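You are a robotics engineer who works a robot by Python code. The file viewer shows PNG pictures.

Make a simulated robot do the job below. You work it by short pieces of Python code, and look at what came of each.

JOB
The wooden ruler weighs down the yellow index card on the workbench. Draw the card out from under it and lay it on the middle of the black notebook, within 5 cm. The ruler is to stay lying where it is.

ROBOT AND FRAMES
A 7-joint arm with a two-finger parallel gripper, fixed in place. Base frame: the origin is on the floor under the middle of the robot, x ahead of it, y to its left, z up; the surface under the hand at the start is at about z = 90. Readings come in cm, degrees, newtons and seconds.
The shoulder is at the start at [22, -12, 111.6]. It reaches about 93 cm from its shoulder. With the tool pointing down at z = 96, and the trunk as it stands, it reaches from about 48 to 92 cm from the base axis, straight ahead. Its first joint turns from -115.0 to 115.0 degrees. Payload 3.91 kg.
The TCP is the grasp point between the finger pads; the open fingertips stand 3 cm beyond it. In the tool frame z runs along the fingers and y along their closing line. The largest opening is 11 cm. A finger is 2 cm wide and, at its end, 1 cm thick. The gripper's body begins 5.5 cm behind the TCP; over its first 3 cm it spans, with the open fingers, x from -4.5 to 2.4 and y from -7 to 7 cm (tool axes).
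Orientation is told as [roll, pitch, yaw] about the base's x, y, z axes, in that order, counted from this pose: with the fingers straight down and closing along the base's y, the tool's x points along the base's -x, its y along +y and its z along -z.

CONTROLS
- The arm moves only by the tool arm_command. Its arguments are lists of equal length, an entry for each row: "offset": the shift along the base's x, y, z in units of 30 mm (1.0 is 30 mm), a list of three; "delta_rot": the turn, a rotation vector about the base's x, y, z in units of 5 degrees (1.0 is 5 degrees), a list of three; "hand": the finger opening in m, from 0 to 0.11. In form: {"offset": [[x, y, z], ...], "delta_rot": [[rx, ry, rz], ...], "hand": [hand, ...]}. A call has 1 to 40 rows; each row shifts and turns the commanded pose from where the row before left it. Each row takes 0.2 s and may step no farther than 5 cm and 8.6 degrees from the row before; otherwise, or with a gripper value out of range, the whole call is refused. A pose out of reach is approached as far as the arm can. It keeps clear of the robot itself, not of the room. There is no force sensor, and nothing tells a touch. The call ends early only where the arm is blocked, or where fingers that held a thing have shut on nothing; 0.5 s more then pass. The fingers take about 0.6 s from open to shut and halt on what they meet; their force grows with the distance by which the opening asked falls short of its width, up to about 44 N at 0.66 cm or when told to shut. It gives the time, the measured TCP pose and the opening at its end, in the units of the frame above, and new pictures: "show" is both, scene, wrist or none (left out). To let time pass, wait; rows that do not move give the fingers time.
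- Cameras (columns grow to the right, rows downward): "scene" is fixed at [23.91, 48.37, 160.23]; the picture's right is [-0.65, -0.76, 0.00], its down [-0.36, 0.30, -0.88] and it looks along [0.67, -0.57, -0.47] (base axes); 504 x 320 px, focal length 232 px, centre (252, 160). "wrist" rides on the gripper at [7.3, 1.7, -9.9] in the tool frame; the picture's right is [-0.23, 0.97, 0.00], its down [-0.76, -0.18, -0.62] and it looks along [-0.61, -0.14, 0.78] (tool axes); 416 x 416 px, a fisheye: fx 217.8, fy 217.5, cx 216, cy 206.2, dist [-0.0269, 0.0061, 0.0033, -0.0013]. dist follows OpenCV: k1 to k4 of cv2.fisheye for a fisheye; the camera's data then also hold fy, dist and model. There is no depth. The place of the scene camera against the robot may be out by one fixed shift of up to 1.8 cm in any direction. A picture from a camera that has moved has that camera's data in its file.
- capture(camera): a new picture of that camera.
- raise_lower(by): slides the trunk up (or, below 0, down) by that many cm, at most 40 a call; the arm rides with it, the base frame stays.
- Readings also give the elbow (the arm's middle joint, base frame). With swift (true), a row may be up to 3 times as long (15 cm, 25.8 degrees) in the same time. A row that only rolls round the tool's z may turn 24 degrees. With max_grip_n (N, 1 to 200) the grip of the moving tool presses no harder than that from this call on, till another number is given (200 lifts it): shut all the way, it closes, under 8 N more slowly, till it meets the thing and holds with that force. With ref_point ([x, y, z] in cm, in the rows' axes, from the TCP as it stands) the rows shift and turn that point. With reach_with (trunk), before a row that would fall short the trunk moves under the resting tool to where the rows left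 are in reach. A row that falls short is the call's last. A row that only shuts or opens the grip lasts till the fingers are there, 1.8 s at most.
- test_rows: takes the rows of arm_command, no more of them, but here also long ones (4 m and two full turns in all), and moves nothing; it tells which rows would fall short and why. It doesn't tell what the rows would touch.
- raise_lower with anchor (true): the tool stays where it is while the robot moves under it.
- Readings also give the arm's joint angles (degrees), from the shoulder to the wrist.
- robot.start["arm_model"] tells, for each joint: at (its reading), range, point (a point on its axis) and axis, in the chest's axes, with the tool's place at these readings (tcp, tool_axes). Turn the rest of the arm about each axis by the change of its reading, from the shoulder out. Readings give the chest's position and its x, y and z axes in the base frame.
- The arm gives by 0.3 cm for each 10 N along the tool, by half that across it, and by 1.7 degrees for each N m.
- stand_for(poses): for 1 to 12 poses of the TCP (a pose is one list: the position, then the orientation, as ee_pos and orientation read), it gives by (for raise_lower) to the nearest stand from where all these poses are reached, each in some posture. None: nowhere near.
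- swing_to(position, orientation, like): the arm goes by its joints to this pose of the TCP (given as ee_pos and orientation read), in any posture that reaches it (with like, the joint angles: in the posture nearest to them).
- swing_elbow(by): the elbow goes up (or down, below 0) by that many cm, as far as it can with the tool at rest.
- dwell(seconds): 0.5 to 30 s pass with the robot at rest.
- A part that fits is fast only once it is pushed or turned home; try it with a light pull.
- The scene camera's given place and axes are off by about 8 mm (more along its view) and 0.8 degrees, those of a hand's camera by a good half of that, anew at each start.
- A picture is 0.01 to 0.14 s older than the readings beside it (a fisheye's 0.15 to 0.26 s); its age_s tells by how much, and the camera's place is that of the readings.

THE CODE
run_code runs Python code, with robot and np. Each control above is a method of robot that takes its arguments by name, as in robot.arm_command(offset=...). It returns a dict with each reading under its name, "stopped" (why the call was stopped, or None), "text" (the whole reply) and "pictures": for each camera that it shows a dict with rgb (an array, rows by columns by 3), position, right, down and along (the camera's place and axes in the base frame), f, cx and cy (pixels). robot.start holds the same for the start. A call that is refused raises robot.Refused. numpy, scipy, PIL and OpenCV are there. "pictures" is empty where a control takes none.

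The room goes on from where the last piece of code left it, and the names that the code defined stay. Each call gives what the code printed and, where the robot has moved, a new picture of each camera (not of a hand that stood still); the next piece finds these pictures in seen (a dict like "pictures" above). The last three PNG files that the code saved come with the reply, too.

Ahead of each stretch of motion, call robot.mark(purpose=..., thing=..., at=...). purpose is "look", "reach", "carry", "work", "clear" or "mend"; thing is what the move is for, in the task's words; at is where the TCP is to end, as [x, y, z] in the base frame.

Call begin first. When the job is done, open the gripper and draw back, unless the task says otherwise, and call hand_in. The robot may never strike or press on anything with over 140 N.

Request:
begin()

```text
The code runs in /workdir/runs/start0.
clock: 0.0
ee_pos: [48.58, -45.84, 113.18]
orientation: [0.1, 0.0, 0.1]
width: 10.99
joint angles: [54.9, 12.5, 3.5, 108.7, -0.8, 58.8, -51.2]
elbow: [29.2, -21.82, 148.26]
trunk travel left (down, up): [-69.1, 29.9]
chest position: [21.99, -0.09, 111.59]
chest axes: [[1.0, 0.0004, -0.0007], [-0.0004, 1.0, 0.0009], [0.0007, -0.0009, 1.0]]
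at 0 s; pictures: scene, wrist
```

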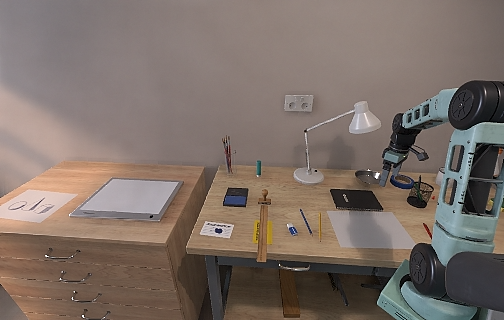

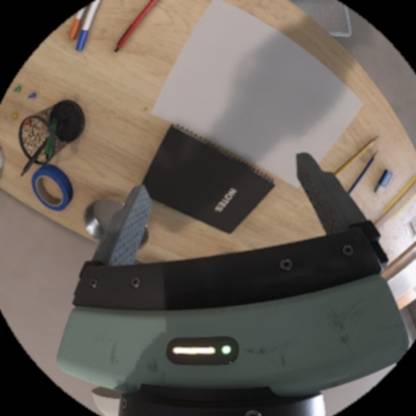

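```python
from PIL import Image
import cv2
s=robot.start
print({k:(v if k not in('pictures',) else None) for k,v in s.items()})
for c,p in s['pictures'].items():
    print(c,{k:v for k,v in p.items() if k!='rgb'})
im=Image.fromarray(s['pictures']['scene']['rgb'])
im.crop((190,160,350,280)).resize((1280,960),Image.BICUBIC).save('a.png')
im.resize((1512,960),Image.BICUBIC).save('b.png')
Image.fromarray(s['pictures']['wrist']['rgb']).resize((1248,1248),Image.BICUBIC).save('c.png')
```

```text
{'stopped': None, 'text': 'clock: 0.0\nee_pos: [48.58, -45.84, 113.18]\norientation: [0.1, 0.0, 0.1]\nwidth: 10.99\njoint angles: [54.9, 12.5, 3.5, 108.7, -0.8, 58.8, -51.2]\nelbow: [29.2, -21.82, 148.26]\ntrunk travel left (down, up): [-69.1, 29.9]\nchest position: [21.99, -0.09, 111.59]\nchest axes: [[1.0, 0.0004, -0.0007], [-0.0004, 1.0, 0.0009], [0.0007, -0.0009, 1.0]]', 'clock': 0.0, 'ee_pos': [48.58, -45.84, 113.18], 'orientation': [0.1, 0.0, 0.1], 'width': 10.99, 'joint angles': [54.9, 12.5, 3.5, 108.7, -0.8, 58.8, -51.2], 'elbow': [29.2, -21.82, 148.26], 'trunk travel left (down, up)': [-69.1, 29.9], 'chest position': [21.99, -0.09, 111.59], 'chest axes': [[1.0, 0.0004, -0.0007], [-0.0004, 1.0, 0.0009], [0.0007, -0.0009, 1.0]], 'pictures': None, 'arm_model': {'at': [54.93, 12.5, 3.47, 108.68, -0.8, 58.84, -51.17], 'range': [[-112.0, 112.0], [-18.0, 155.0], [-147.0, 147.0], [2.0, 147.0], [-164.0, 164.0], [-115.0, 115.0], [-172.0, 172.0]], 'point': [[-0.07, -11.91, -9.95], [-0.08, -11.9, 0.05], [1.34, -13.92, 11.23], [6.96, -21.52, 36.5], [13.97, -30.3, 34.16], [26.35, -45.64, 22.28], [26.36, -45.64, 15.28]], 'axis': [[0.0007, -0.0009, -1.0], [0.8185, 0.5745, 0.0], [0.1237, -0.1762, 0.9765], [0.783, 0.6219, 0.0131], [0.5379, -0.6664, -0.5164], [0.7786, 0.6276, 0.0011], [0.0016,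 -0.0003, -1.0]], 'slides': [False, False, False, False, False, False, False], 'tcp': [26.38, -45.64, 1.78], 'tool_axes': [[-1.0, -0.0008, -0.0016], [-0.0008, 1.0, -0.0003], [0.0016, -0.0003, -1.0]]}}
scene {'position': array([ 23.91,  48.37, 160.23]), 'right': array([-0.6486, -0.7611,  0.    ]), 'down': array([-0.3572,  0.3044, -0.883 ]), 'along': array([ 0.6721, -0.5727, -0.4694]), 'f': 232.1, 'cx': 252.0, 'cy': 160.0, 'age_s': 0.026}
wrist {'position': array([ 41.23, -44.19, 123.25]), 'right': array([0.2266, 0.974 , 0.0019]), 'down': array([ 0.7614, -0.1783,  0.6233]), 'along': array([ 0.6074, -0.1399, -0.7819]), 'f': 217.8, 'cx': 216.0, 'cy': 206.2, 'fy': 217.5, 'dist': array([-0.0269,  0.0061,  0.0033, -0.0013]), 'model': 'fisheye', 'age_s': 0.162}
at 0 s; pictures: a.png, b.png, c.png
```

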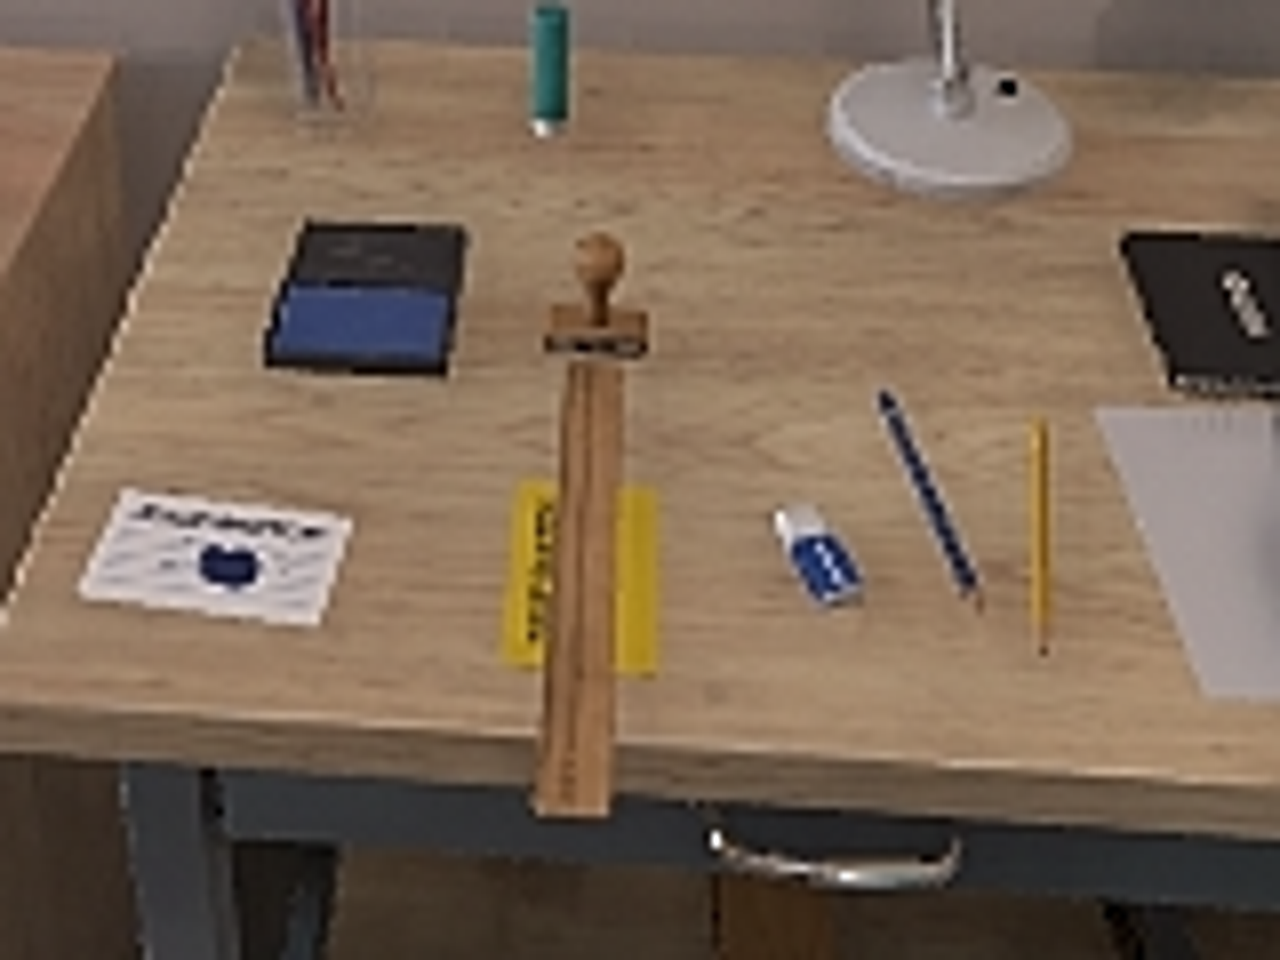

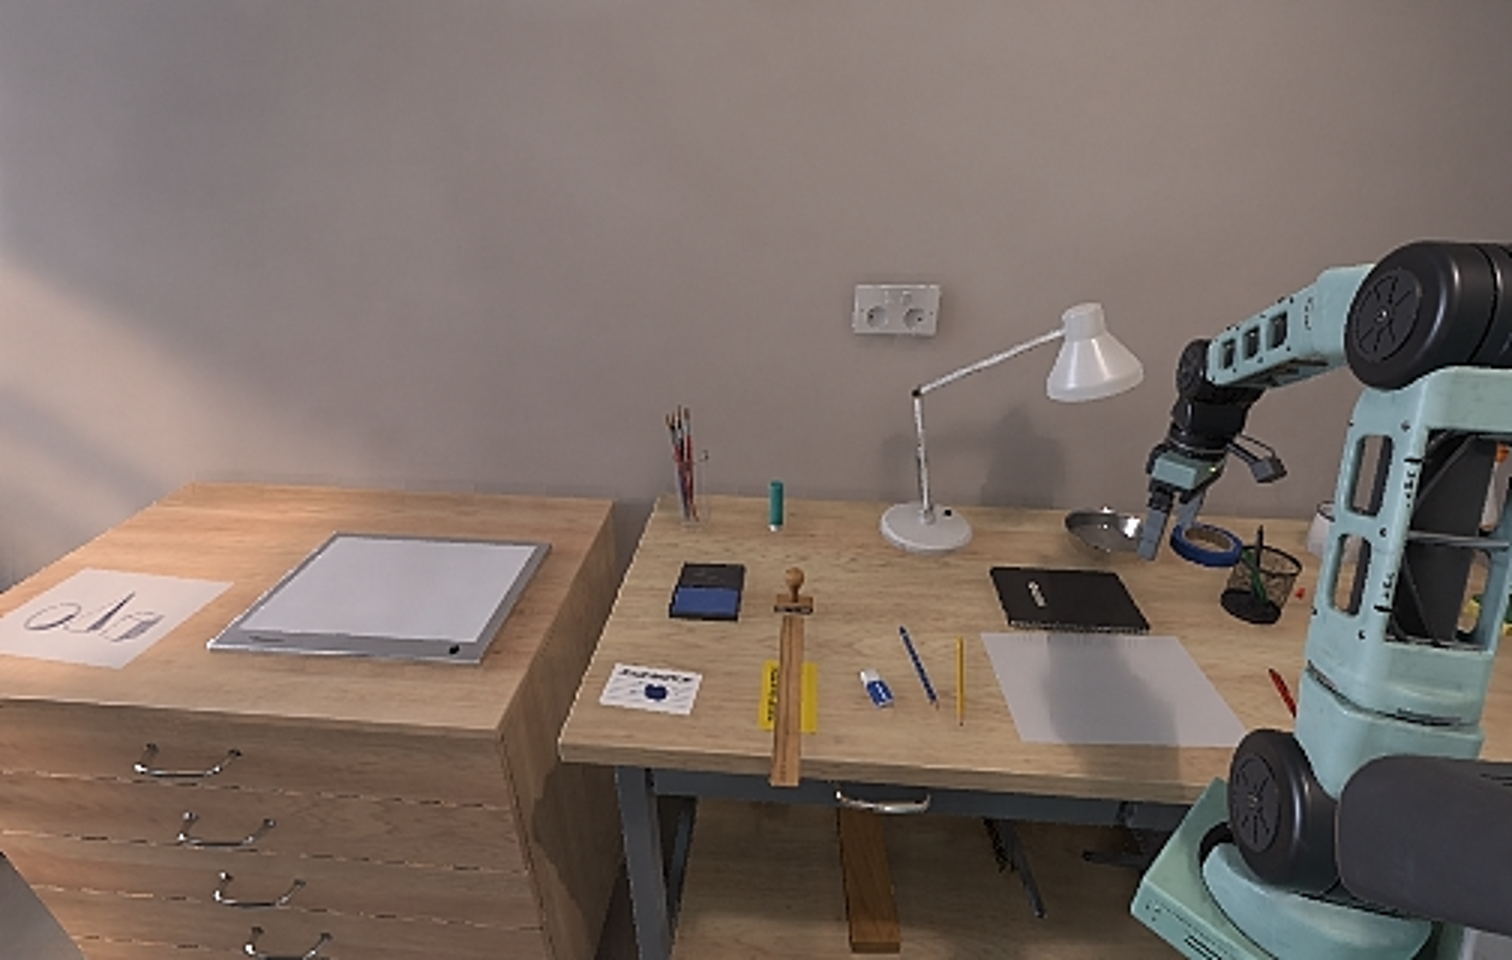

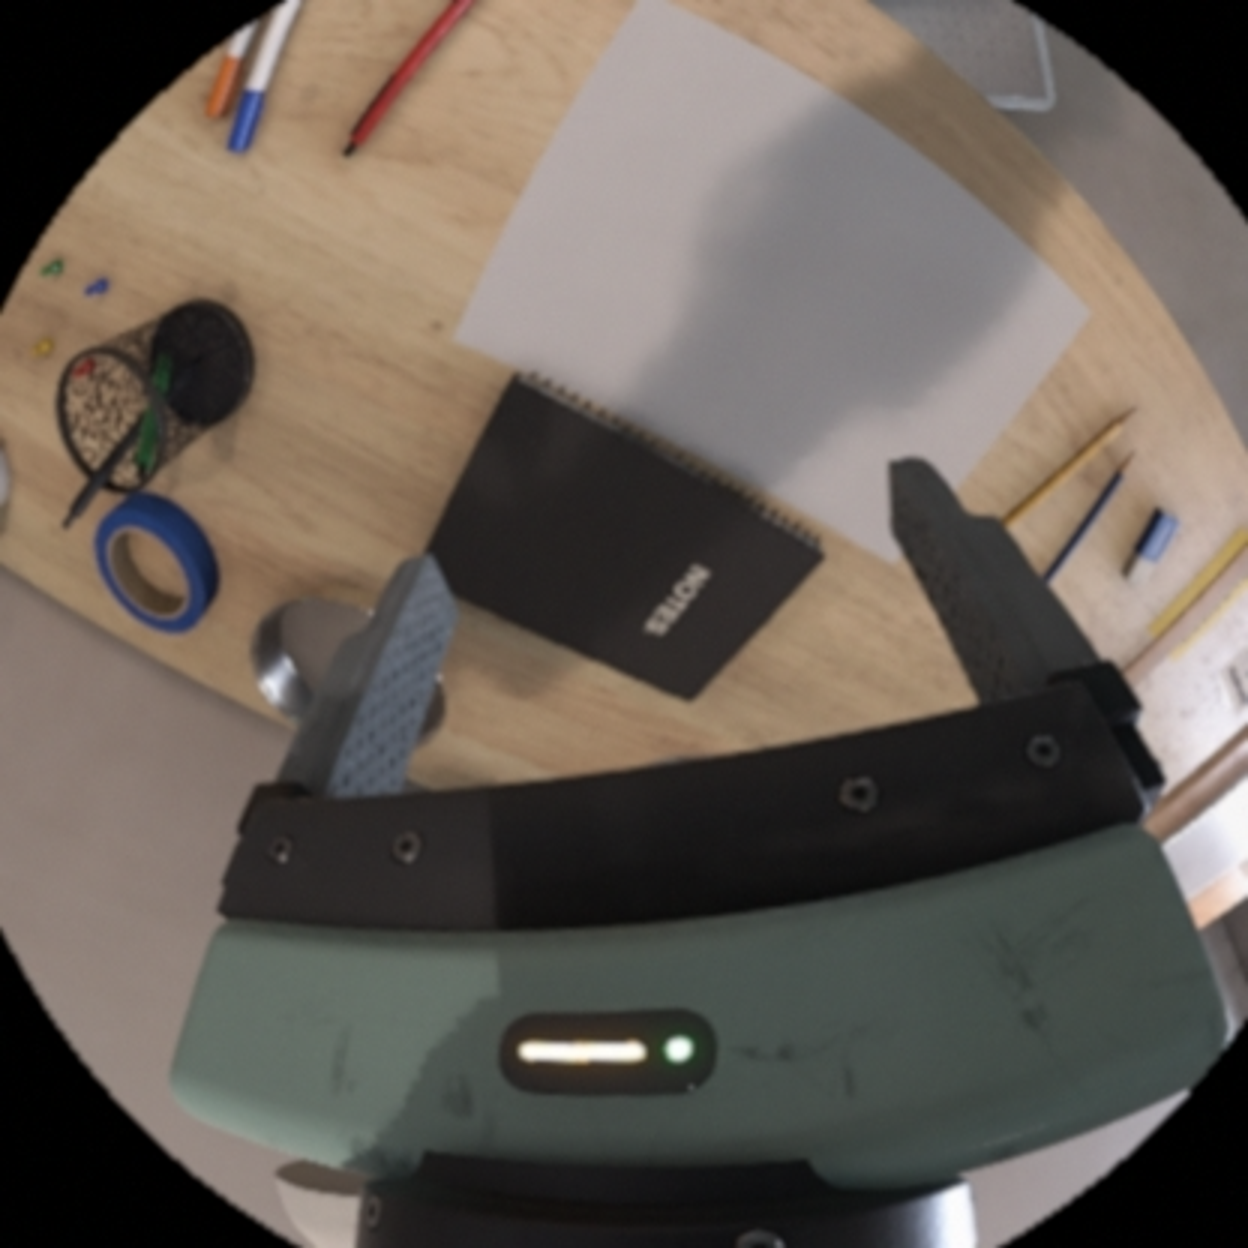

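```python
def ray(p,u,v):
    if p.get('model')=='fisheye':
        K=np.array([[p['f'],0,p['cx']],[0,p['fy'],p['cy']],[0,0,1.]])
        xd=(u-p['cx'])/p['f']; yd=(v-p['cy'])/p['fy']
        td=np.hypot(xd,yd); t=td; k=p['dist']
        for i in range(30):
            t=td/(1+k[0]*t**2+k[1]*t**4+k[2]*t**6+k[3]*t**8)
        d=np.array([np.sin(t)*xd/max(td,1e-9),np.sin(t)*yd/max(td,1e-9),np.cos(t)])
    else:
        d=np.array([(u-p['cx'])/p['f'],(v-p['cy'])/p['f'],1.])
    w=d[0]*np.array(p['right'])+d[1]*np.array(p['down'])+d[2]*np.array(p['along'])
    return np.array(p['position'],float),w/np.linalg.norm(w)
def onz(p,u,v,z):
    o,d=ray(p,u,v); return o+d*(z-o[2])/d[2]
def proj(p,X):
    q=np.array(X,float)-p['position']; x,y,z=q@p['right'],q@p['down'],q@p['along']
    if p.get('model')=='fisheye':
        r=np.hypot(x,y); t=np.arctan2(r,z); k=p['dist']
        td=t*(1+k[0]*t**2+k[1]*t**4+k[2]*t**6+k[3]*t**8)
        return np.array([p['cx']+p['f']*td*x/r,p['cy']+p['fy']*td*y/r])
    return np.array([p['cx']+p['f']*x/z,p['cy']+p['f']*y/z])
def tri(obs):
    A=np.zeros((3,3));b=np.zeros(3);R=[ray(*o) for o in obs]
    for o,d in R:
        M=np.eye(3)-np.outer(d,d);A+=M;b+=M@o
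    X=np.linalg.solve(A,b)
    return X,[round(float(np.linalg.norm(np.cross(X-o,d))),2) for o,d in R]
np.set_printoptions(precision=2,suppress=True)
S0=s['pictures']['scene'];W0=s['pictures']['wrist']
def b3(u,v): return ((u+.5)/3-.5,(v+.5)/3-.5)
def a8(u,v): return (190+(u+.5)/8-.5,160+(v+.5)/8-.5)
for n,a,b in [('paper FL',(1023,741),(1091,313)),('paper BL',(980,633),(895,562)),('paper BR',(1178,636),(455,340)),('nb BL',(991,568),(692,700)),('nb FR',(1149,631),(517,375)),('nb FL',(1008,628),(824,555)),('ypencil tip',(961,725),(1136,408)),('bpencil',(938,709),(1133,453))]:
    print(n,*tri([(S0,*b3(*a)),(W0,*b3(*b))]), onz(S0,*b3(*a),90),onz(W0,*b3(*b),90))
for n,a in [('card FL',(502,666)),('card FR',(658,676)),('card BR',(659,487)),('card BL',(518,482)),('ruler FL',(535,815)),('ruler FR',(609,816)),('ruler BL',(568,364)),('ruler BR',(624,364)),('edge L',(0,703)),('edge',(530,735)),('edge R',(1280,783)),('eraser',(830,600)),('eraser2',(790,515)),('wcard FR',(320,625)),('wcard BR',(353,520)),('stamp',(598,355))]:
    print(n,onz(S0,*a8(*a),90))
```

```text
paper FL [ 50.53 -18.97  88.58] [0.5, 0.5] [ 49.48 -17.53  90.  ] [ 50.65 -19.88  90.  ]
paper BL [ 66.43 -33.29  88.52] [0.59, 0.59] [ 64.89 -31.18  90.  ] [ 66.05 -33.71  90.  ]
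paper BR [ 46.27 -56.59  87.81] [0.55, 0.55] [ 45.05 -53.41  90.  ] [ 46.47 -55.78  90.  ]
nb BL [ 74.56 -48.67  89.6 ] [0.65, 0.65] [ 73.52 -47.39  90.  ] [ 75.07 -48.79  90.  ]
nb FR [ 49.37 -53.63  88.38] [0.39, 0.39] [ 48.4  -51.24  90.  ] [ 49.37 -53.18  90.  ]
nb FL [ 64.67 -38.12  88.32] [0.86, 0.86] [ 62.77 -35.46  90.  ] [ 64.54 -38.4   90.  ]
ypencil tip [ 57.11 -14.85  88.99] [0.5, 0.5] [ 56.09 -13.76  90.  ] [ 57.19 -15.55  90.  ]
bpencil [ 60.59 -14.7   89.12] [0.39, 0.39] [ 59.7  -13.74  90.  ] [ 60.53 -15.31  90.  ]
card FL [72.59  6.73 90.  ]
card FR [67.28  1.44 90.  ]
card BR [76.47 -7.75 90.  ]
card BL [81.71 -2.2  90.  ]
ruler FL [65.26 11.07 90.  ]
ruler FR [63.1   8.62 90.  ]
ruler BL [ 87.34 -10.99  90.  ]
ruler BR [ 85.2  -13.51  90.  ]
edge L [86.26 26.19 90.  ]
edge [68.66  8.39 90.  ]
edge R [ 44.77 -15.57  90.  ]
eraser [65.12 -8.55 90.  ]
eraser2 [ 70.45 -11.54  90.  ]
wcard FR [80.39 11.9  90.  ]
wcard BR [85.19  6.33 90.  ]
stamp [ 86.81 -12.91  90.  ]
at 0 s; pictures: none, as the robot has not moved
```

```python
from scipy.spatial.transform import Rotation as Rot, Slerp
R0=np.diag([-1.,1,-1])
def Rof(o): return Rot.from_euler('xyz',o,degrees=True).as_matrix()@R0
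def Oof(R): return Rot.from_matrix(R@R0.T).as_euler('xyz',degrees=True)
def rows(p0,Ra,poses):
    off=[];dr=[];h=[]
    for p,R,w in poses:
        off.append(((np.array(p)-p0)/3).tolist()); dr.append((Rot.from_matrix(R@Ra.T).as_rotvec(degrees=True)/5).tolist()); h.append(float(np.clip(w/100,0,0.11)))
        p0=np.array(p,float);Ra=R
    return dict(offset=off,delta_rot=dr,hand=h)
def seg(p0,Ra,w0,p1,Rb,w1,n,ease=True):
    sl=Slerp([0,1],Rot.from_matrix([Ra,Rb]));out=[]
    for i in range(1,n+1):
        t=i/n
        if ease: t=0.5*t+0.5*(3*t*t-2*t**3)
        t=min(t,1)
        out.append((np.array(p0)*(1-t)+np.array(p1)*t,sl(t).as_matrix(),w0*(1-t)+w1*t))
    return out
cp=np.array(s['ee_pos']);cR=Rof(s['orientation']);cw=11.
N=np.array([.7071,-.7071,0]);L=np.array([.7071,.7071,0]);Z=np.array([0,0,1.])
print('lamp base',onz(S0,308.5,177,90))
print('lamp head',tri([(S0,*b3(1140,378)),(W0,*b3(278,1168))]))
P1=np.array([77.5,0.5,101]);R1=Rof([0,0,-45])
def Rz_y(z,y):
    z=np.array(z,float);z/=np.linalg.norm(z);y=np.array(y,float);y=y-z*(y@z);y/=np.linalg.norm(y);return np.c_[np.cross(y,z),y,z]
for side,Pg in [('L',np.array([69.5,14,90])),('R',np.array([60.5,4,90]))]:
  for sg in (1,-1):
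    Rg=Rz_y(N,sg*Z)
    Rp=Rz_y(N*.707-Z*.707,sg*Z)
    ps=[(P1,R1,0),(P1-8*Z,R1,0),(Pg+5*N+6*Z,R1,5),(Pg-8*N+3*Z,Rg,3),(Pg,Rg,3),(Pg+14*Z,Rg,0),(np.array([57,-46,101]),Rp,0)]
    r=robot.test_rows(**rows(cp,cR,ps));print(side,sg,Oof(Rg),r['text'])
```

```text
lamp base [ 88.09 -48.37  90.  ]
lamp head (array([ 63.42, -63.67, 124.1 ]), [0.53, 0.53])
L 1 [  90.    0. -135.] would fall short: row 4, 5, 6, 7 (row 4: the arm would meet the robot's body; short by 4.4 cm and 39.0 degrees; another posture of the arm reaches the last pose; with reach_with the robot looks for a place from which the rows are in reach)
L -1 [-90.   0.  45.] would fall short: row 7 (row 7: joint 4 at its end (1 is at the shoulder); short by 27.9 cm and 20.0 degrees; another posture of the arm reaches the last pose; with reach_with the robot looks for a place from which the rows are in reach)
R 1 [  90.    0. -135.] would fall short: row 7 (row 7: joint 4 at its end (1 is at the shoulder); short by 35.4 cm and 32.0 degrees; another posture of the arm reaches the last pose; with reach_with the robot looks for a place from which the rows are in reach)
R -1 [-90.   0.  45.] would fall short: row 7 (row 7: joint 4 at its end (1 is at the shoulder); short by 35.4 cm and 32.0 degrees; another posture of the arm reaches the last pose; with reach_with the robot looks for a place from which the rows are in reach)
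at 0 s; pictures: scene, wrist
```

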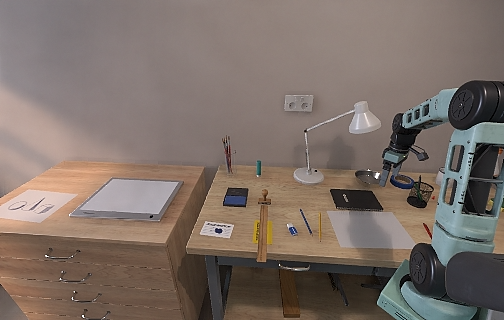

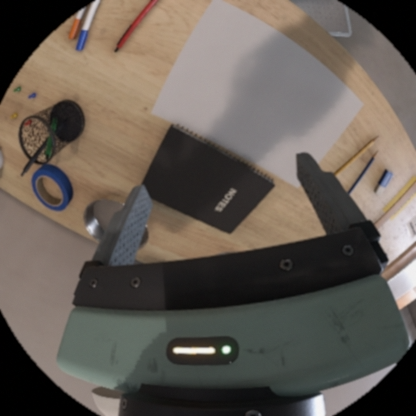

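```python
def Rh(yaw,pitch,sg):
    a=np.radians(yaw);b=np.radians(pitch)
    return Rz_y([np.cos(a)*np.cos(b),np.sin(a)*np.cos(b),-np.sin(b)],sg*Z)
for side,Pg in [('L',np.array([69.5,14,90])),('R',np.array([60.5,4,90]))]:
  for sg in (1,-1):
   for yaw in (-45,-30):
    Rg=Rh(yaw,10,sg)
    ps=[(P1,R1,0),(P1-8*Z,R1,0),(Pg+5*N+6*Z,R1,5),(Pg-5*N+2*Z,Rg,3),(Pg,Rg,3),(Pg+10*Z+3*N,Rg,0),(np.array([80,-5,106]),Rh(-20,15,sg),0),(np.array([75,-28,106]),Rh(-25,25,sg),0),(np.array([58,-47,100]),Rh(-45,45,sg),0)]
    r=robot.test_rows(**rows(cp,cR,ps));print(side,sg,yaw,r['text'])
```

```text
L 1 -45 would fall short: row 4, 5 (row 4: the arm would meet the robot's body; short by 1.8 cm and 19.0 degrees; another posture of the arm reaches the last pose; with reach_with the robot looks for a place from which the rows are in reach)
L 1 -30 every row is in reach
L -1 -45 every row is in reach
L -1 -30 every row is in reach
R 1 -45 every row is in reach
R 1 -30 every row is in reach
R -1 -45 every row is in reach
R -1 -30 every row is in reach
at 0 s; pictures: scene, wrist
```

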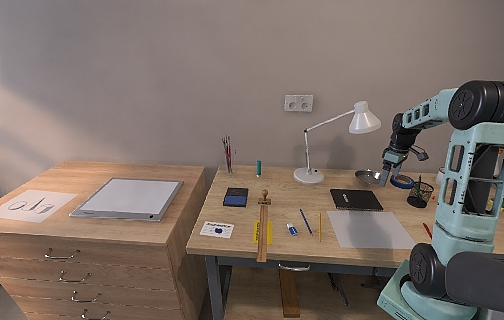

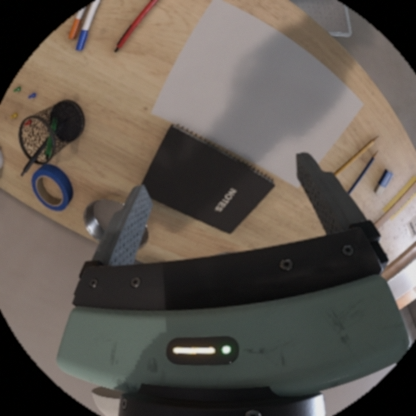

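```python
log=[]
def go(poses,show='both',**kw):
    global cp,cR,cw
    r=robot.arm_command(**rows(cp,cR,poses),show=show,**kw)
    cp,cR,cw=np.array(poses[-1][0],float),poses[-1][1],poses[-1][2]
    print('cmd',cp,Oof(cR),cw,'| got',r['ee_pos'],r['orientation'],r['width'],r['stopped'],r['joint angles'],r['chest position'],r['clock'])
    log.append(r);return r
def big(p,name,box=None,k=3):
    im=Image.fromarray(p['rgb'])
    if box: im=im.crop(box)
    im.resize((im.width*k,im.height*k),Image.BICUBIC).save(name)
robot.mark(purpose='reach',thing='yellow index card',at=[71,-6,104])
r=go(seg(cp,cR,cw,[71,-6,104],Rof([0,0,-45]),5,15))
W1=robot.capture(camera='wrist')['pictures']['wrist'];S1=r['pictures']['scene']
big(W1,'a.png')
```

```text
cmd [ 71.  -6. 104.] [  0.   0. -45.] 5.0 | got [70.77, -6.27, 104.16] [0.0, 0.3, -45.3] 4.91 None [2.3, 27.7, 11.9, 103.2, -7.0, 49.8, 57.9] [22.02, -0.05, 111.63] 4.5
at 4 s; pictures: scene, wrist, a.png
```

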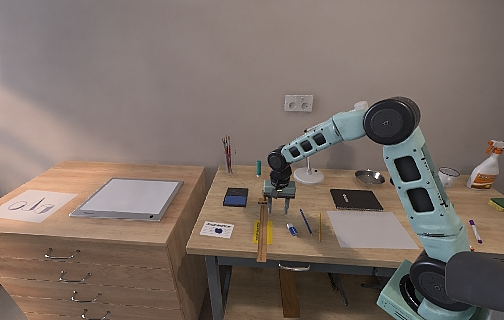

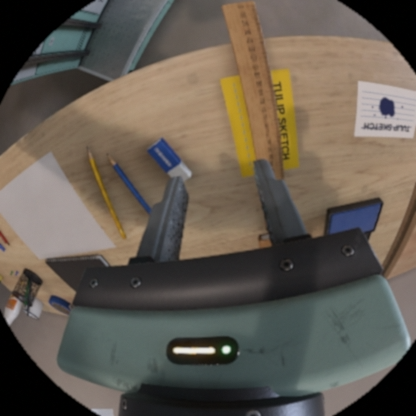

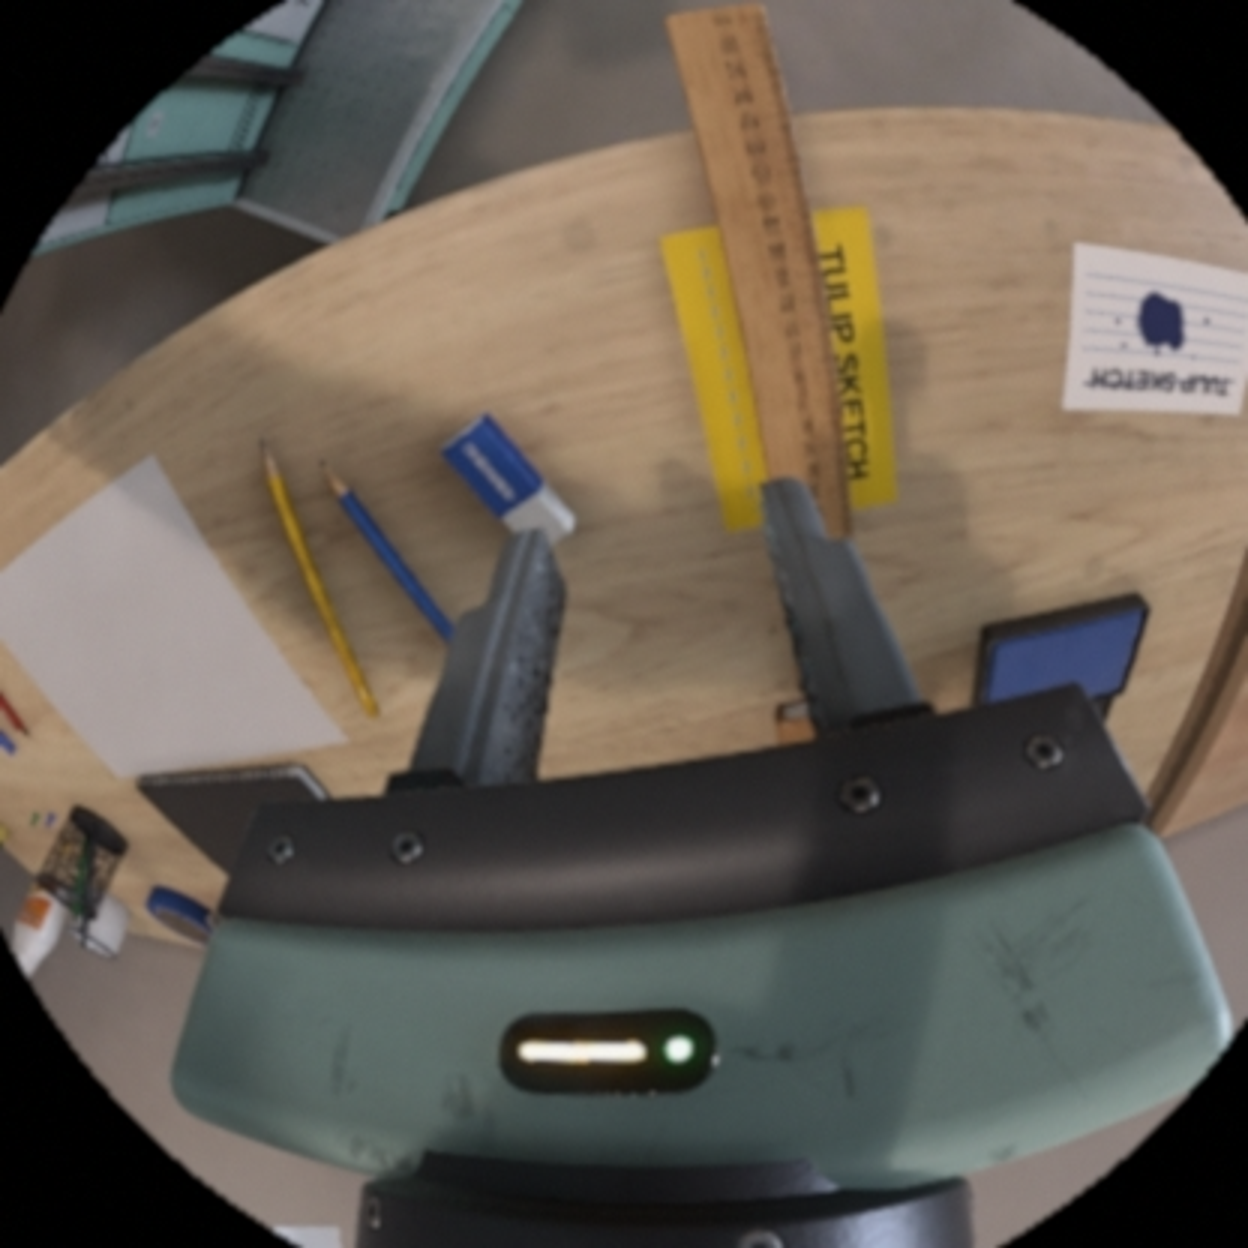

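```python
def projv(p,X):
    q=X-p['position']; x,y,z=q@p['right'],q@p['down'],q@p['along']
    if p.get('model')=='fisheye':
        r=np.hypot(x,y); t=np.arctan2(r,z); k=p['dist']
        td=t*(1+k[0]*t**2+k[1]*t**4+k[2]*t**6+k[3]*t**8)
        return p['cx']+p['f']*td*x/r,p['cy']+p['fy']*td*y/r
    return p['cx']+p['f']*x/z,p['cy']+p['f']*y/z
def nl(X): return np.array([X@N,X@L,X[2]])
def W(n,l,z): return n*N+l*L+z*Z
def rect(p,z,n0,n1,l0,l1,k=30,grid=True,name=None):
    ns=n1-np.arange(int((n1-n0)*k))/k; ls=l1-np.arange(int((l1-l0)*k))/k
    X=ns[:,None,None]*N+ls[None,:,None]*L+z*Z
    u,v=projv(p,X)
    im=cv2.remap(p['rgb'],u.astype('f'),v.astype('f'),cv2.INTER_CUBIC)
    if grid:
        for n in range(int(np.ceil(n0)),int(n1)+1):
            for l in range(int(np.ceil(l0)),int(l1)+1):
                cv2.circle(im,(int(round((l1-l)*k)),int(round((n1-n)*k))),1,(0,0,255),-1)
            if n%2==0: cv2.putText(im,str(n),(2,int((n1-n)*k)+4),0,.45,(255,0,0),1)
        for l in range(int(np.ceil(l0)),int(l1)+1):
            if l%2==0: cv2.putText(im,str(l),(int((l1-l)*k)-8,14),0,.45,(255,0,0),1)
    if name: Image.fromarray(im).save(name)
    return im
def cap(c='wrist',n=4):
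    ps=[robot.capture(camera=c) for i in range(n)]
    p=dict(ps[-1]['pictures'][c]);p['rgb']=np.mean([q['pictures'][c]['rgb'] for q in ps],0).round().astype('uint8');p['txt']=ps[-1]['text'];return p
W1=cap();print(W1['txt'],W1['position'],r['pictures']['wrist']['position'])
for n,a,b in [('paper FL',(153,456),(1091,313)),('paper BL',(347,739),(895,562)),('paper BR',(120,777),(455,340)),('ypencil tip',(263,439),(1136,408)),('bpencil',(321,462),(1133,453)),('card BR',(728,533),(1153,640))]:
    print(n,*tri([(W1,*b3(*a)),(W0,*b3(*b))]))
rect(W1,90,36,72,36,72,name='a.png');rect(S0,90,36,76,36,72,k=25,name='b.png')
```

```text
taken [ 67.01   0.07 114.21] [ 67.01   0.07 114.21]
paper FL [ 50.76 -20.08  90.13] [0.18, 0.18]
paper BL [ 66.06 -33.76  90.1 ] [0.07, 0.07]
paper BR [ 46.6  -55.93  89.72] [0.09, 0.09]
ypencil tip [ 57.1  -16.06  90.49] [0.17, 0.17]
bpencil [ 60.28 -15.82  90.55] [0.07, 0.07]
card BR [77.05 -9.82 91.59] [0.28, 0.28]
at 4 s; pictures: a.png, b.png
```

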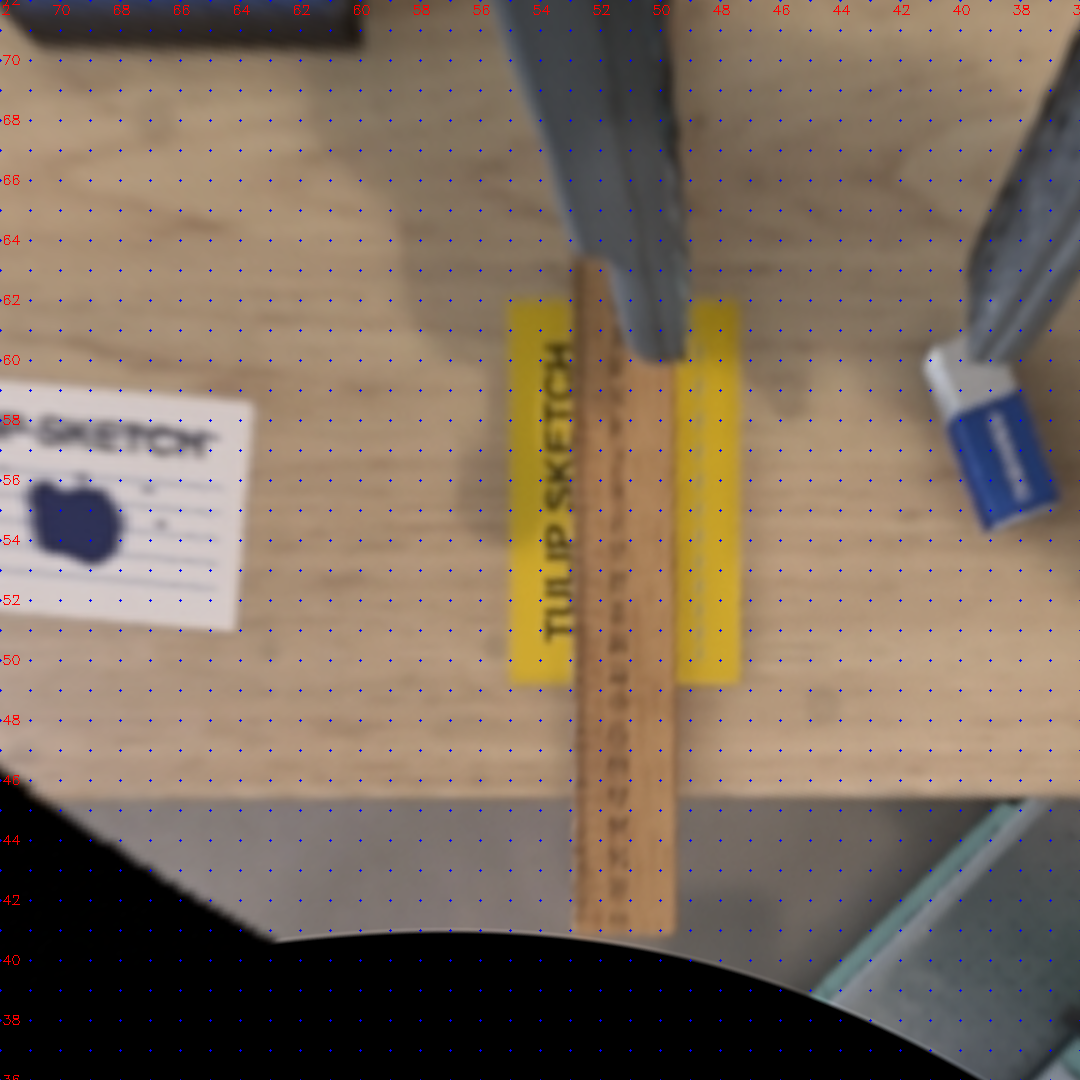

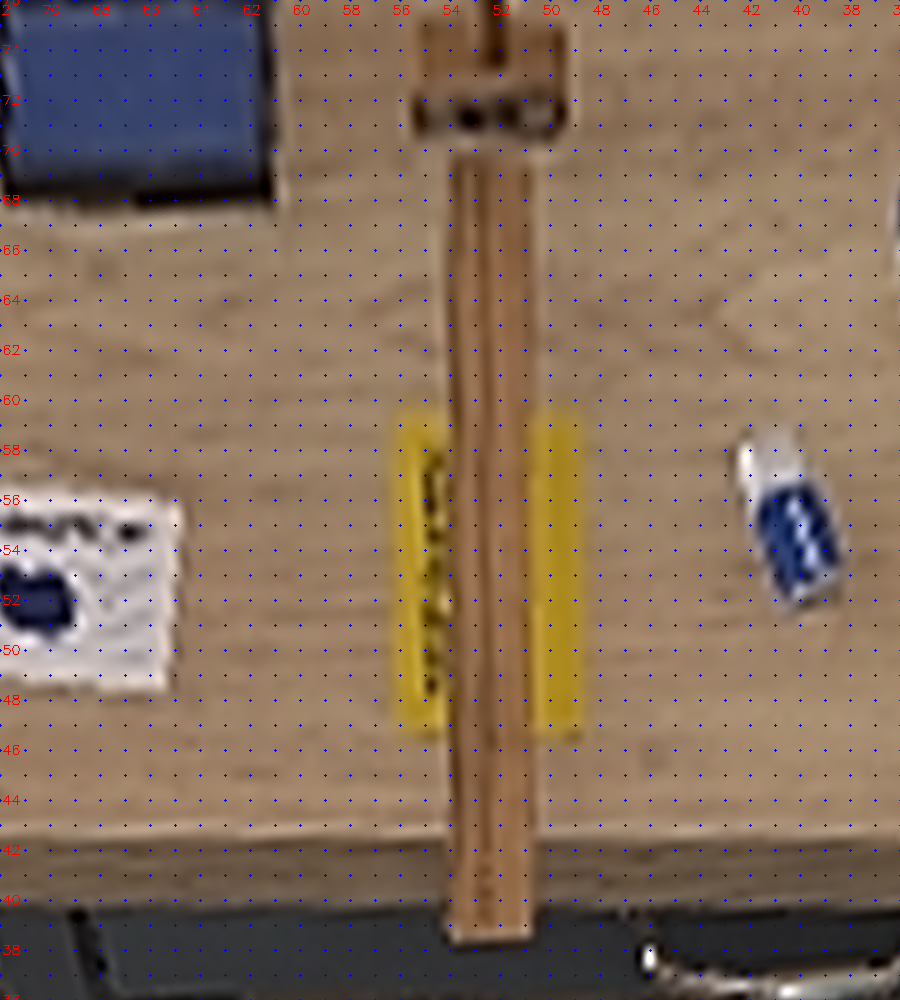

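```python
def over(p,r,name,box=(150,130,310,250),k=8,w=None):
    R=Rof(r['orientation']);P=np.array(r['ee_pos']);w=r['width'] if w is None else w
    im=np.array(Image.fromarray(p['rgb']).crop(box).resize(((box[2]-box[0])*k,(box[3]-box[1])*k),Image.BICUBIC))
    for sg in(1,-1):
        pts=[proj(p,P+R@np.array([x,sg*(w/2+y),3])) for x,y in[(1,0),(1,1),(-1,1),(-1,0)]]
        pts=((np.array(pts)-box[:2]+.5)*k).astype(int)
        cv2.polylines(im,[pts],True,(255,0,0),1)
    Image.fromarray(im).save(name)
over(W1,r,'a.png');over(W0,s,'b.png',box=(80,130,380,280),k=5)
big(W1,'c.png',(200,0,320,120),9)
```

```text
at 4 s; pictures: a.png, b.png, c.png
```

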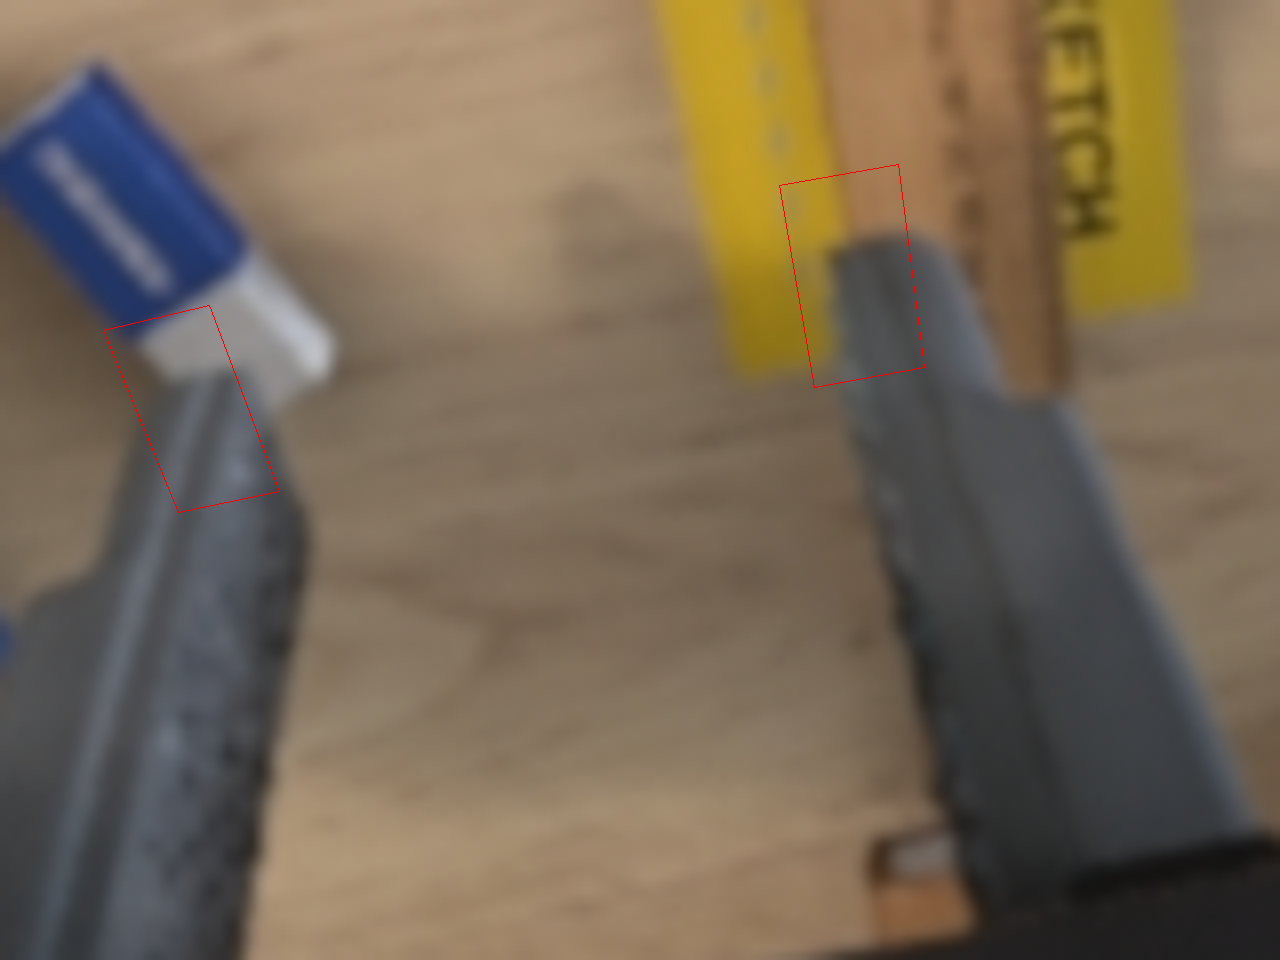

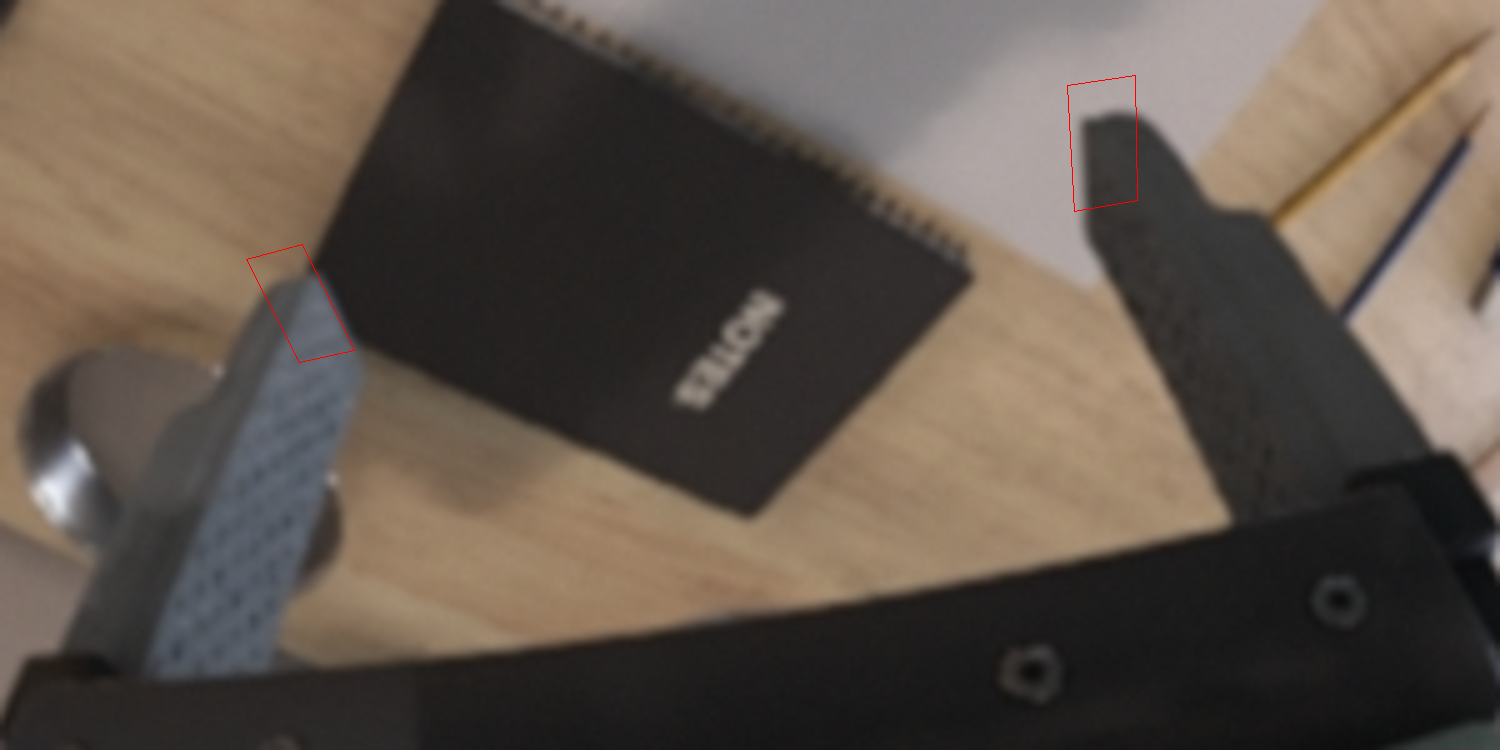

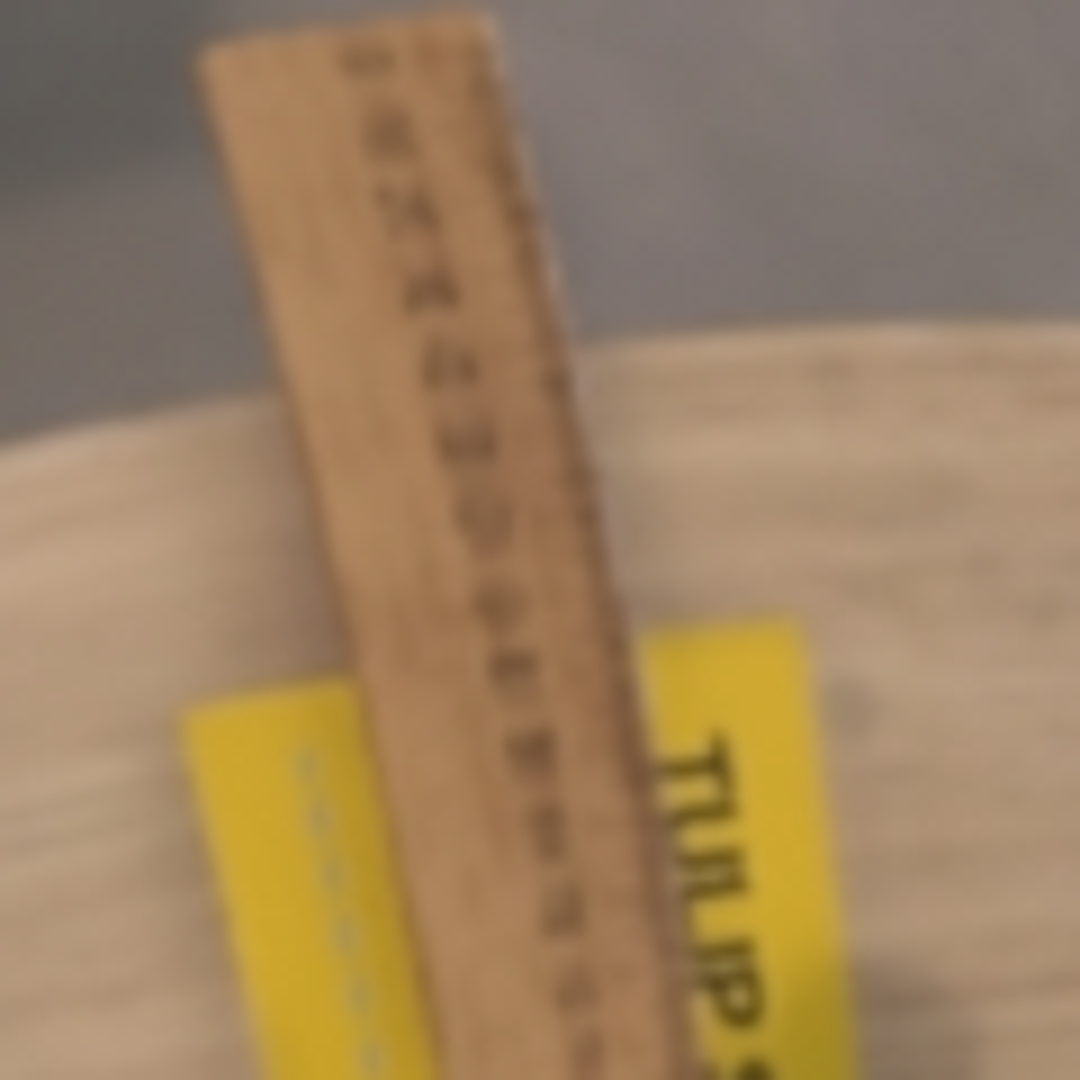

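```python
def Rt(phi): # left finger (tool +y) dips by phi
    a=np.radians(phi);return Rz_y(-Z*np.cos(a)-L*np.sin(a),L*np.cos(a)-Z*np.sin(a))
tgt=W(56.2,53.8,95.5)
robot.mark(purpose='reach',thing='yellow index card',at=tgt.tolist())
r=go(seg(cp,cR,cw,tgt,Rt(4),0,8))
W2=cap();r2=r
print(nl(np.array(r['ee_pos'])),nl(W2['position']))
over(W2,r,'a.png');rect(W2,90.05,42,66,42,66,k=45,name='b.png')
```

```text
cmd [77.78 -1.7  95.5 ] [ -4.   0. -45.] 0.0 | got [77.67, -1.53, 95.63] [-4.4, -0.2, -45.1] 0.02 None [-6.2, 45.7, 8.5, 85.8, -10.8, 52.7, 64.3] [22.04, -0.04, 111.63] 6.4
[56.   53.84 95.63] [ 48.71  56.34 105.52]
at 6 s; pictures: scene, wrist, a.png, b.png
```

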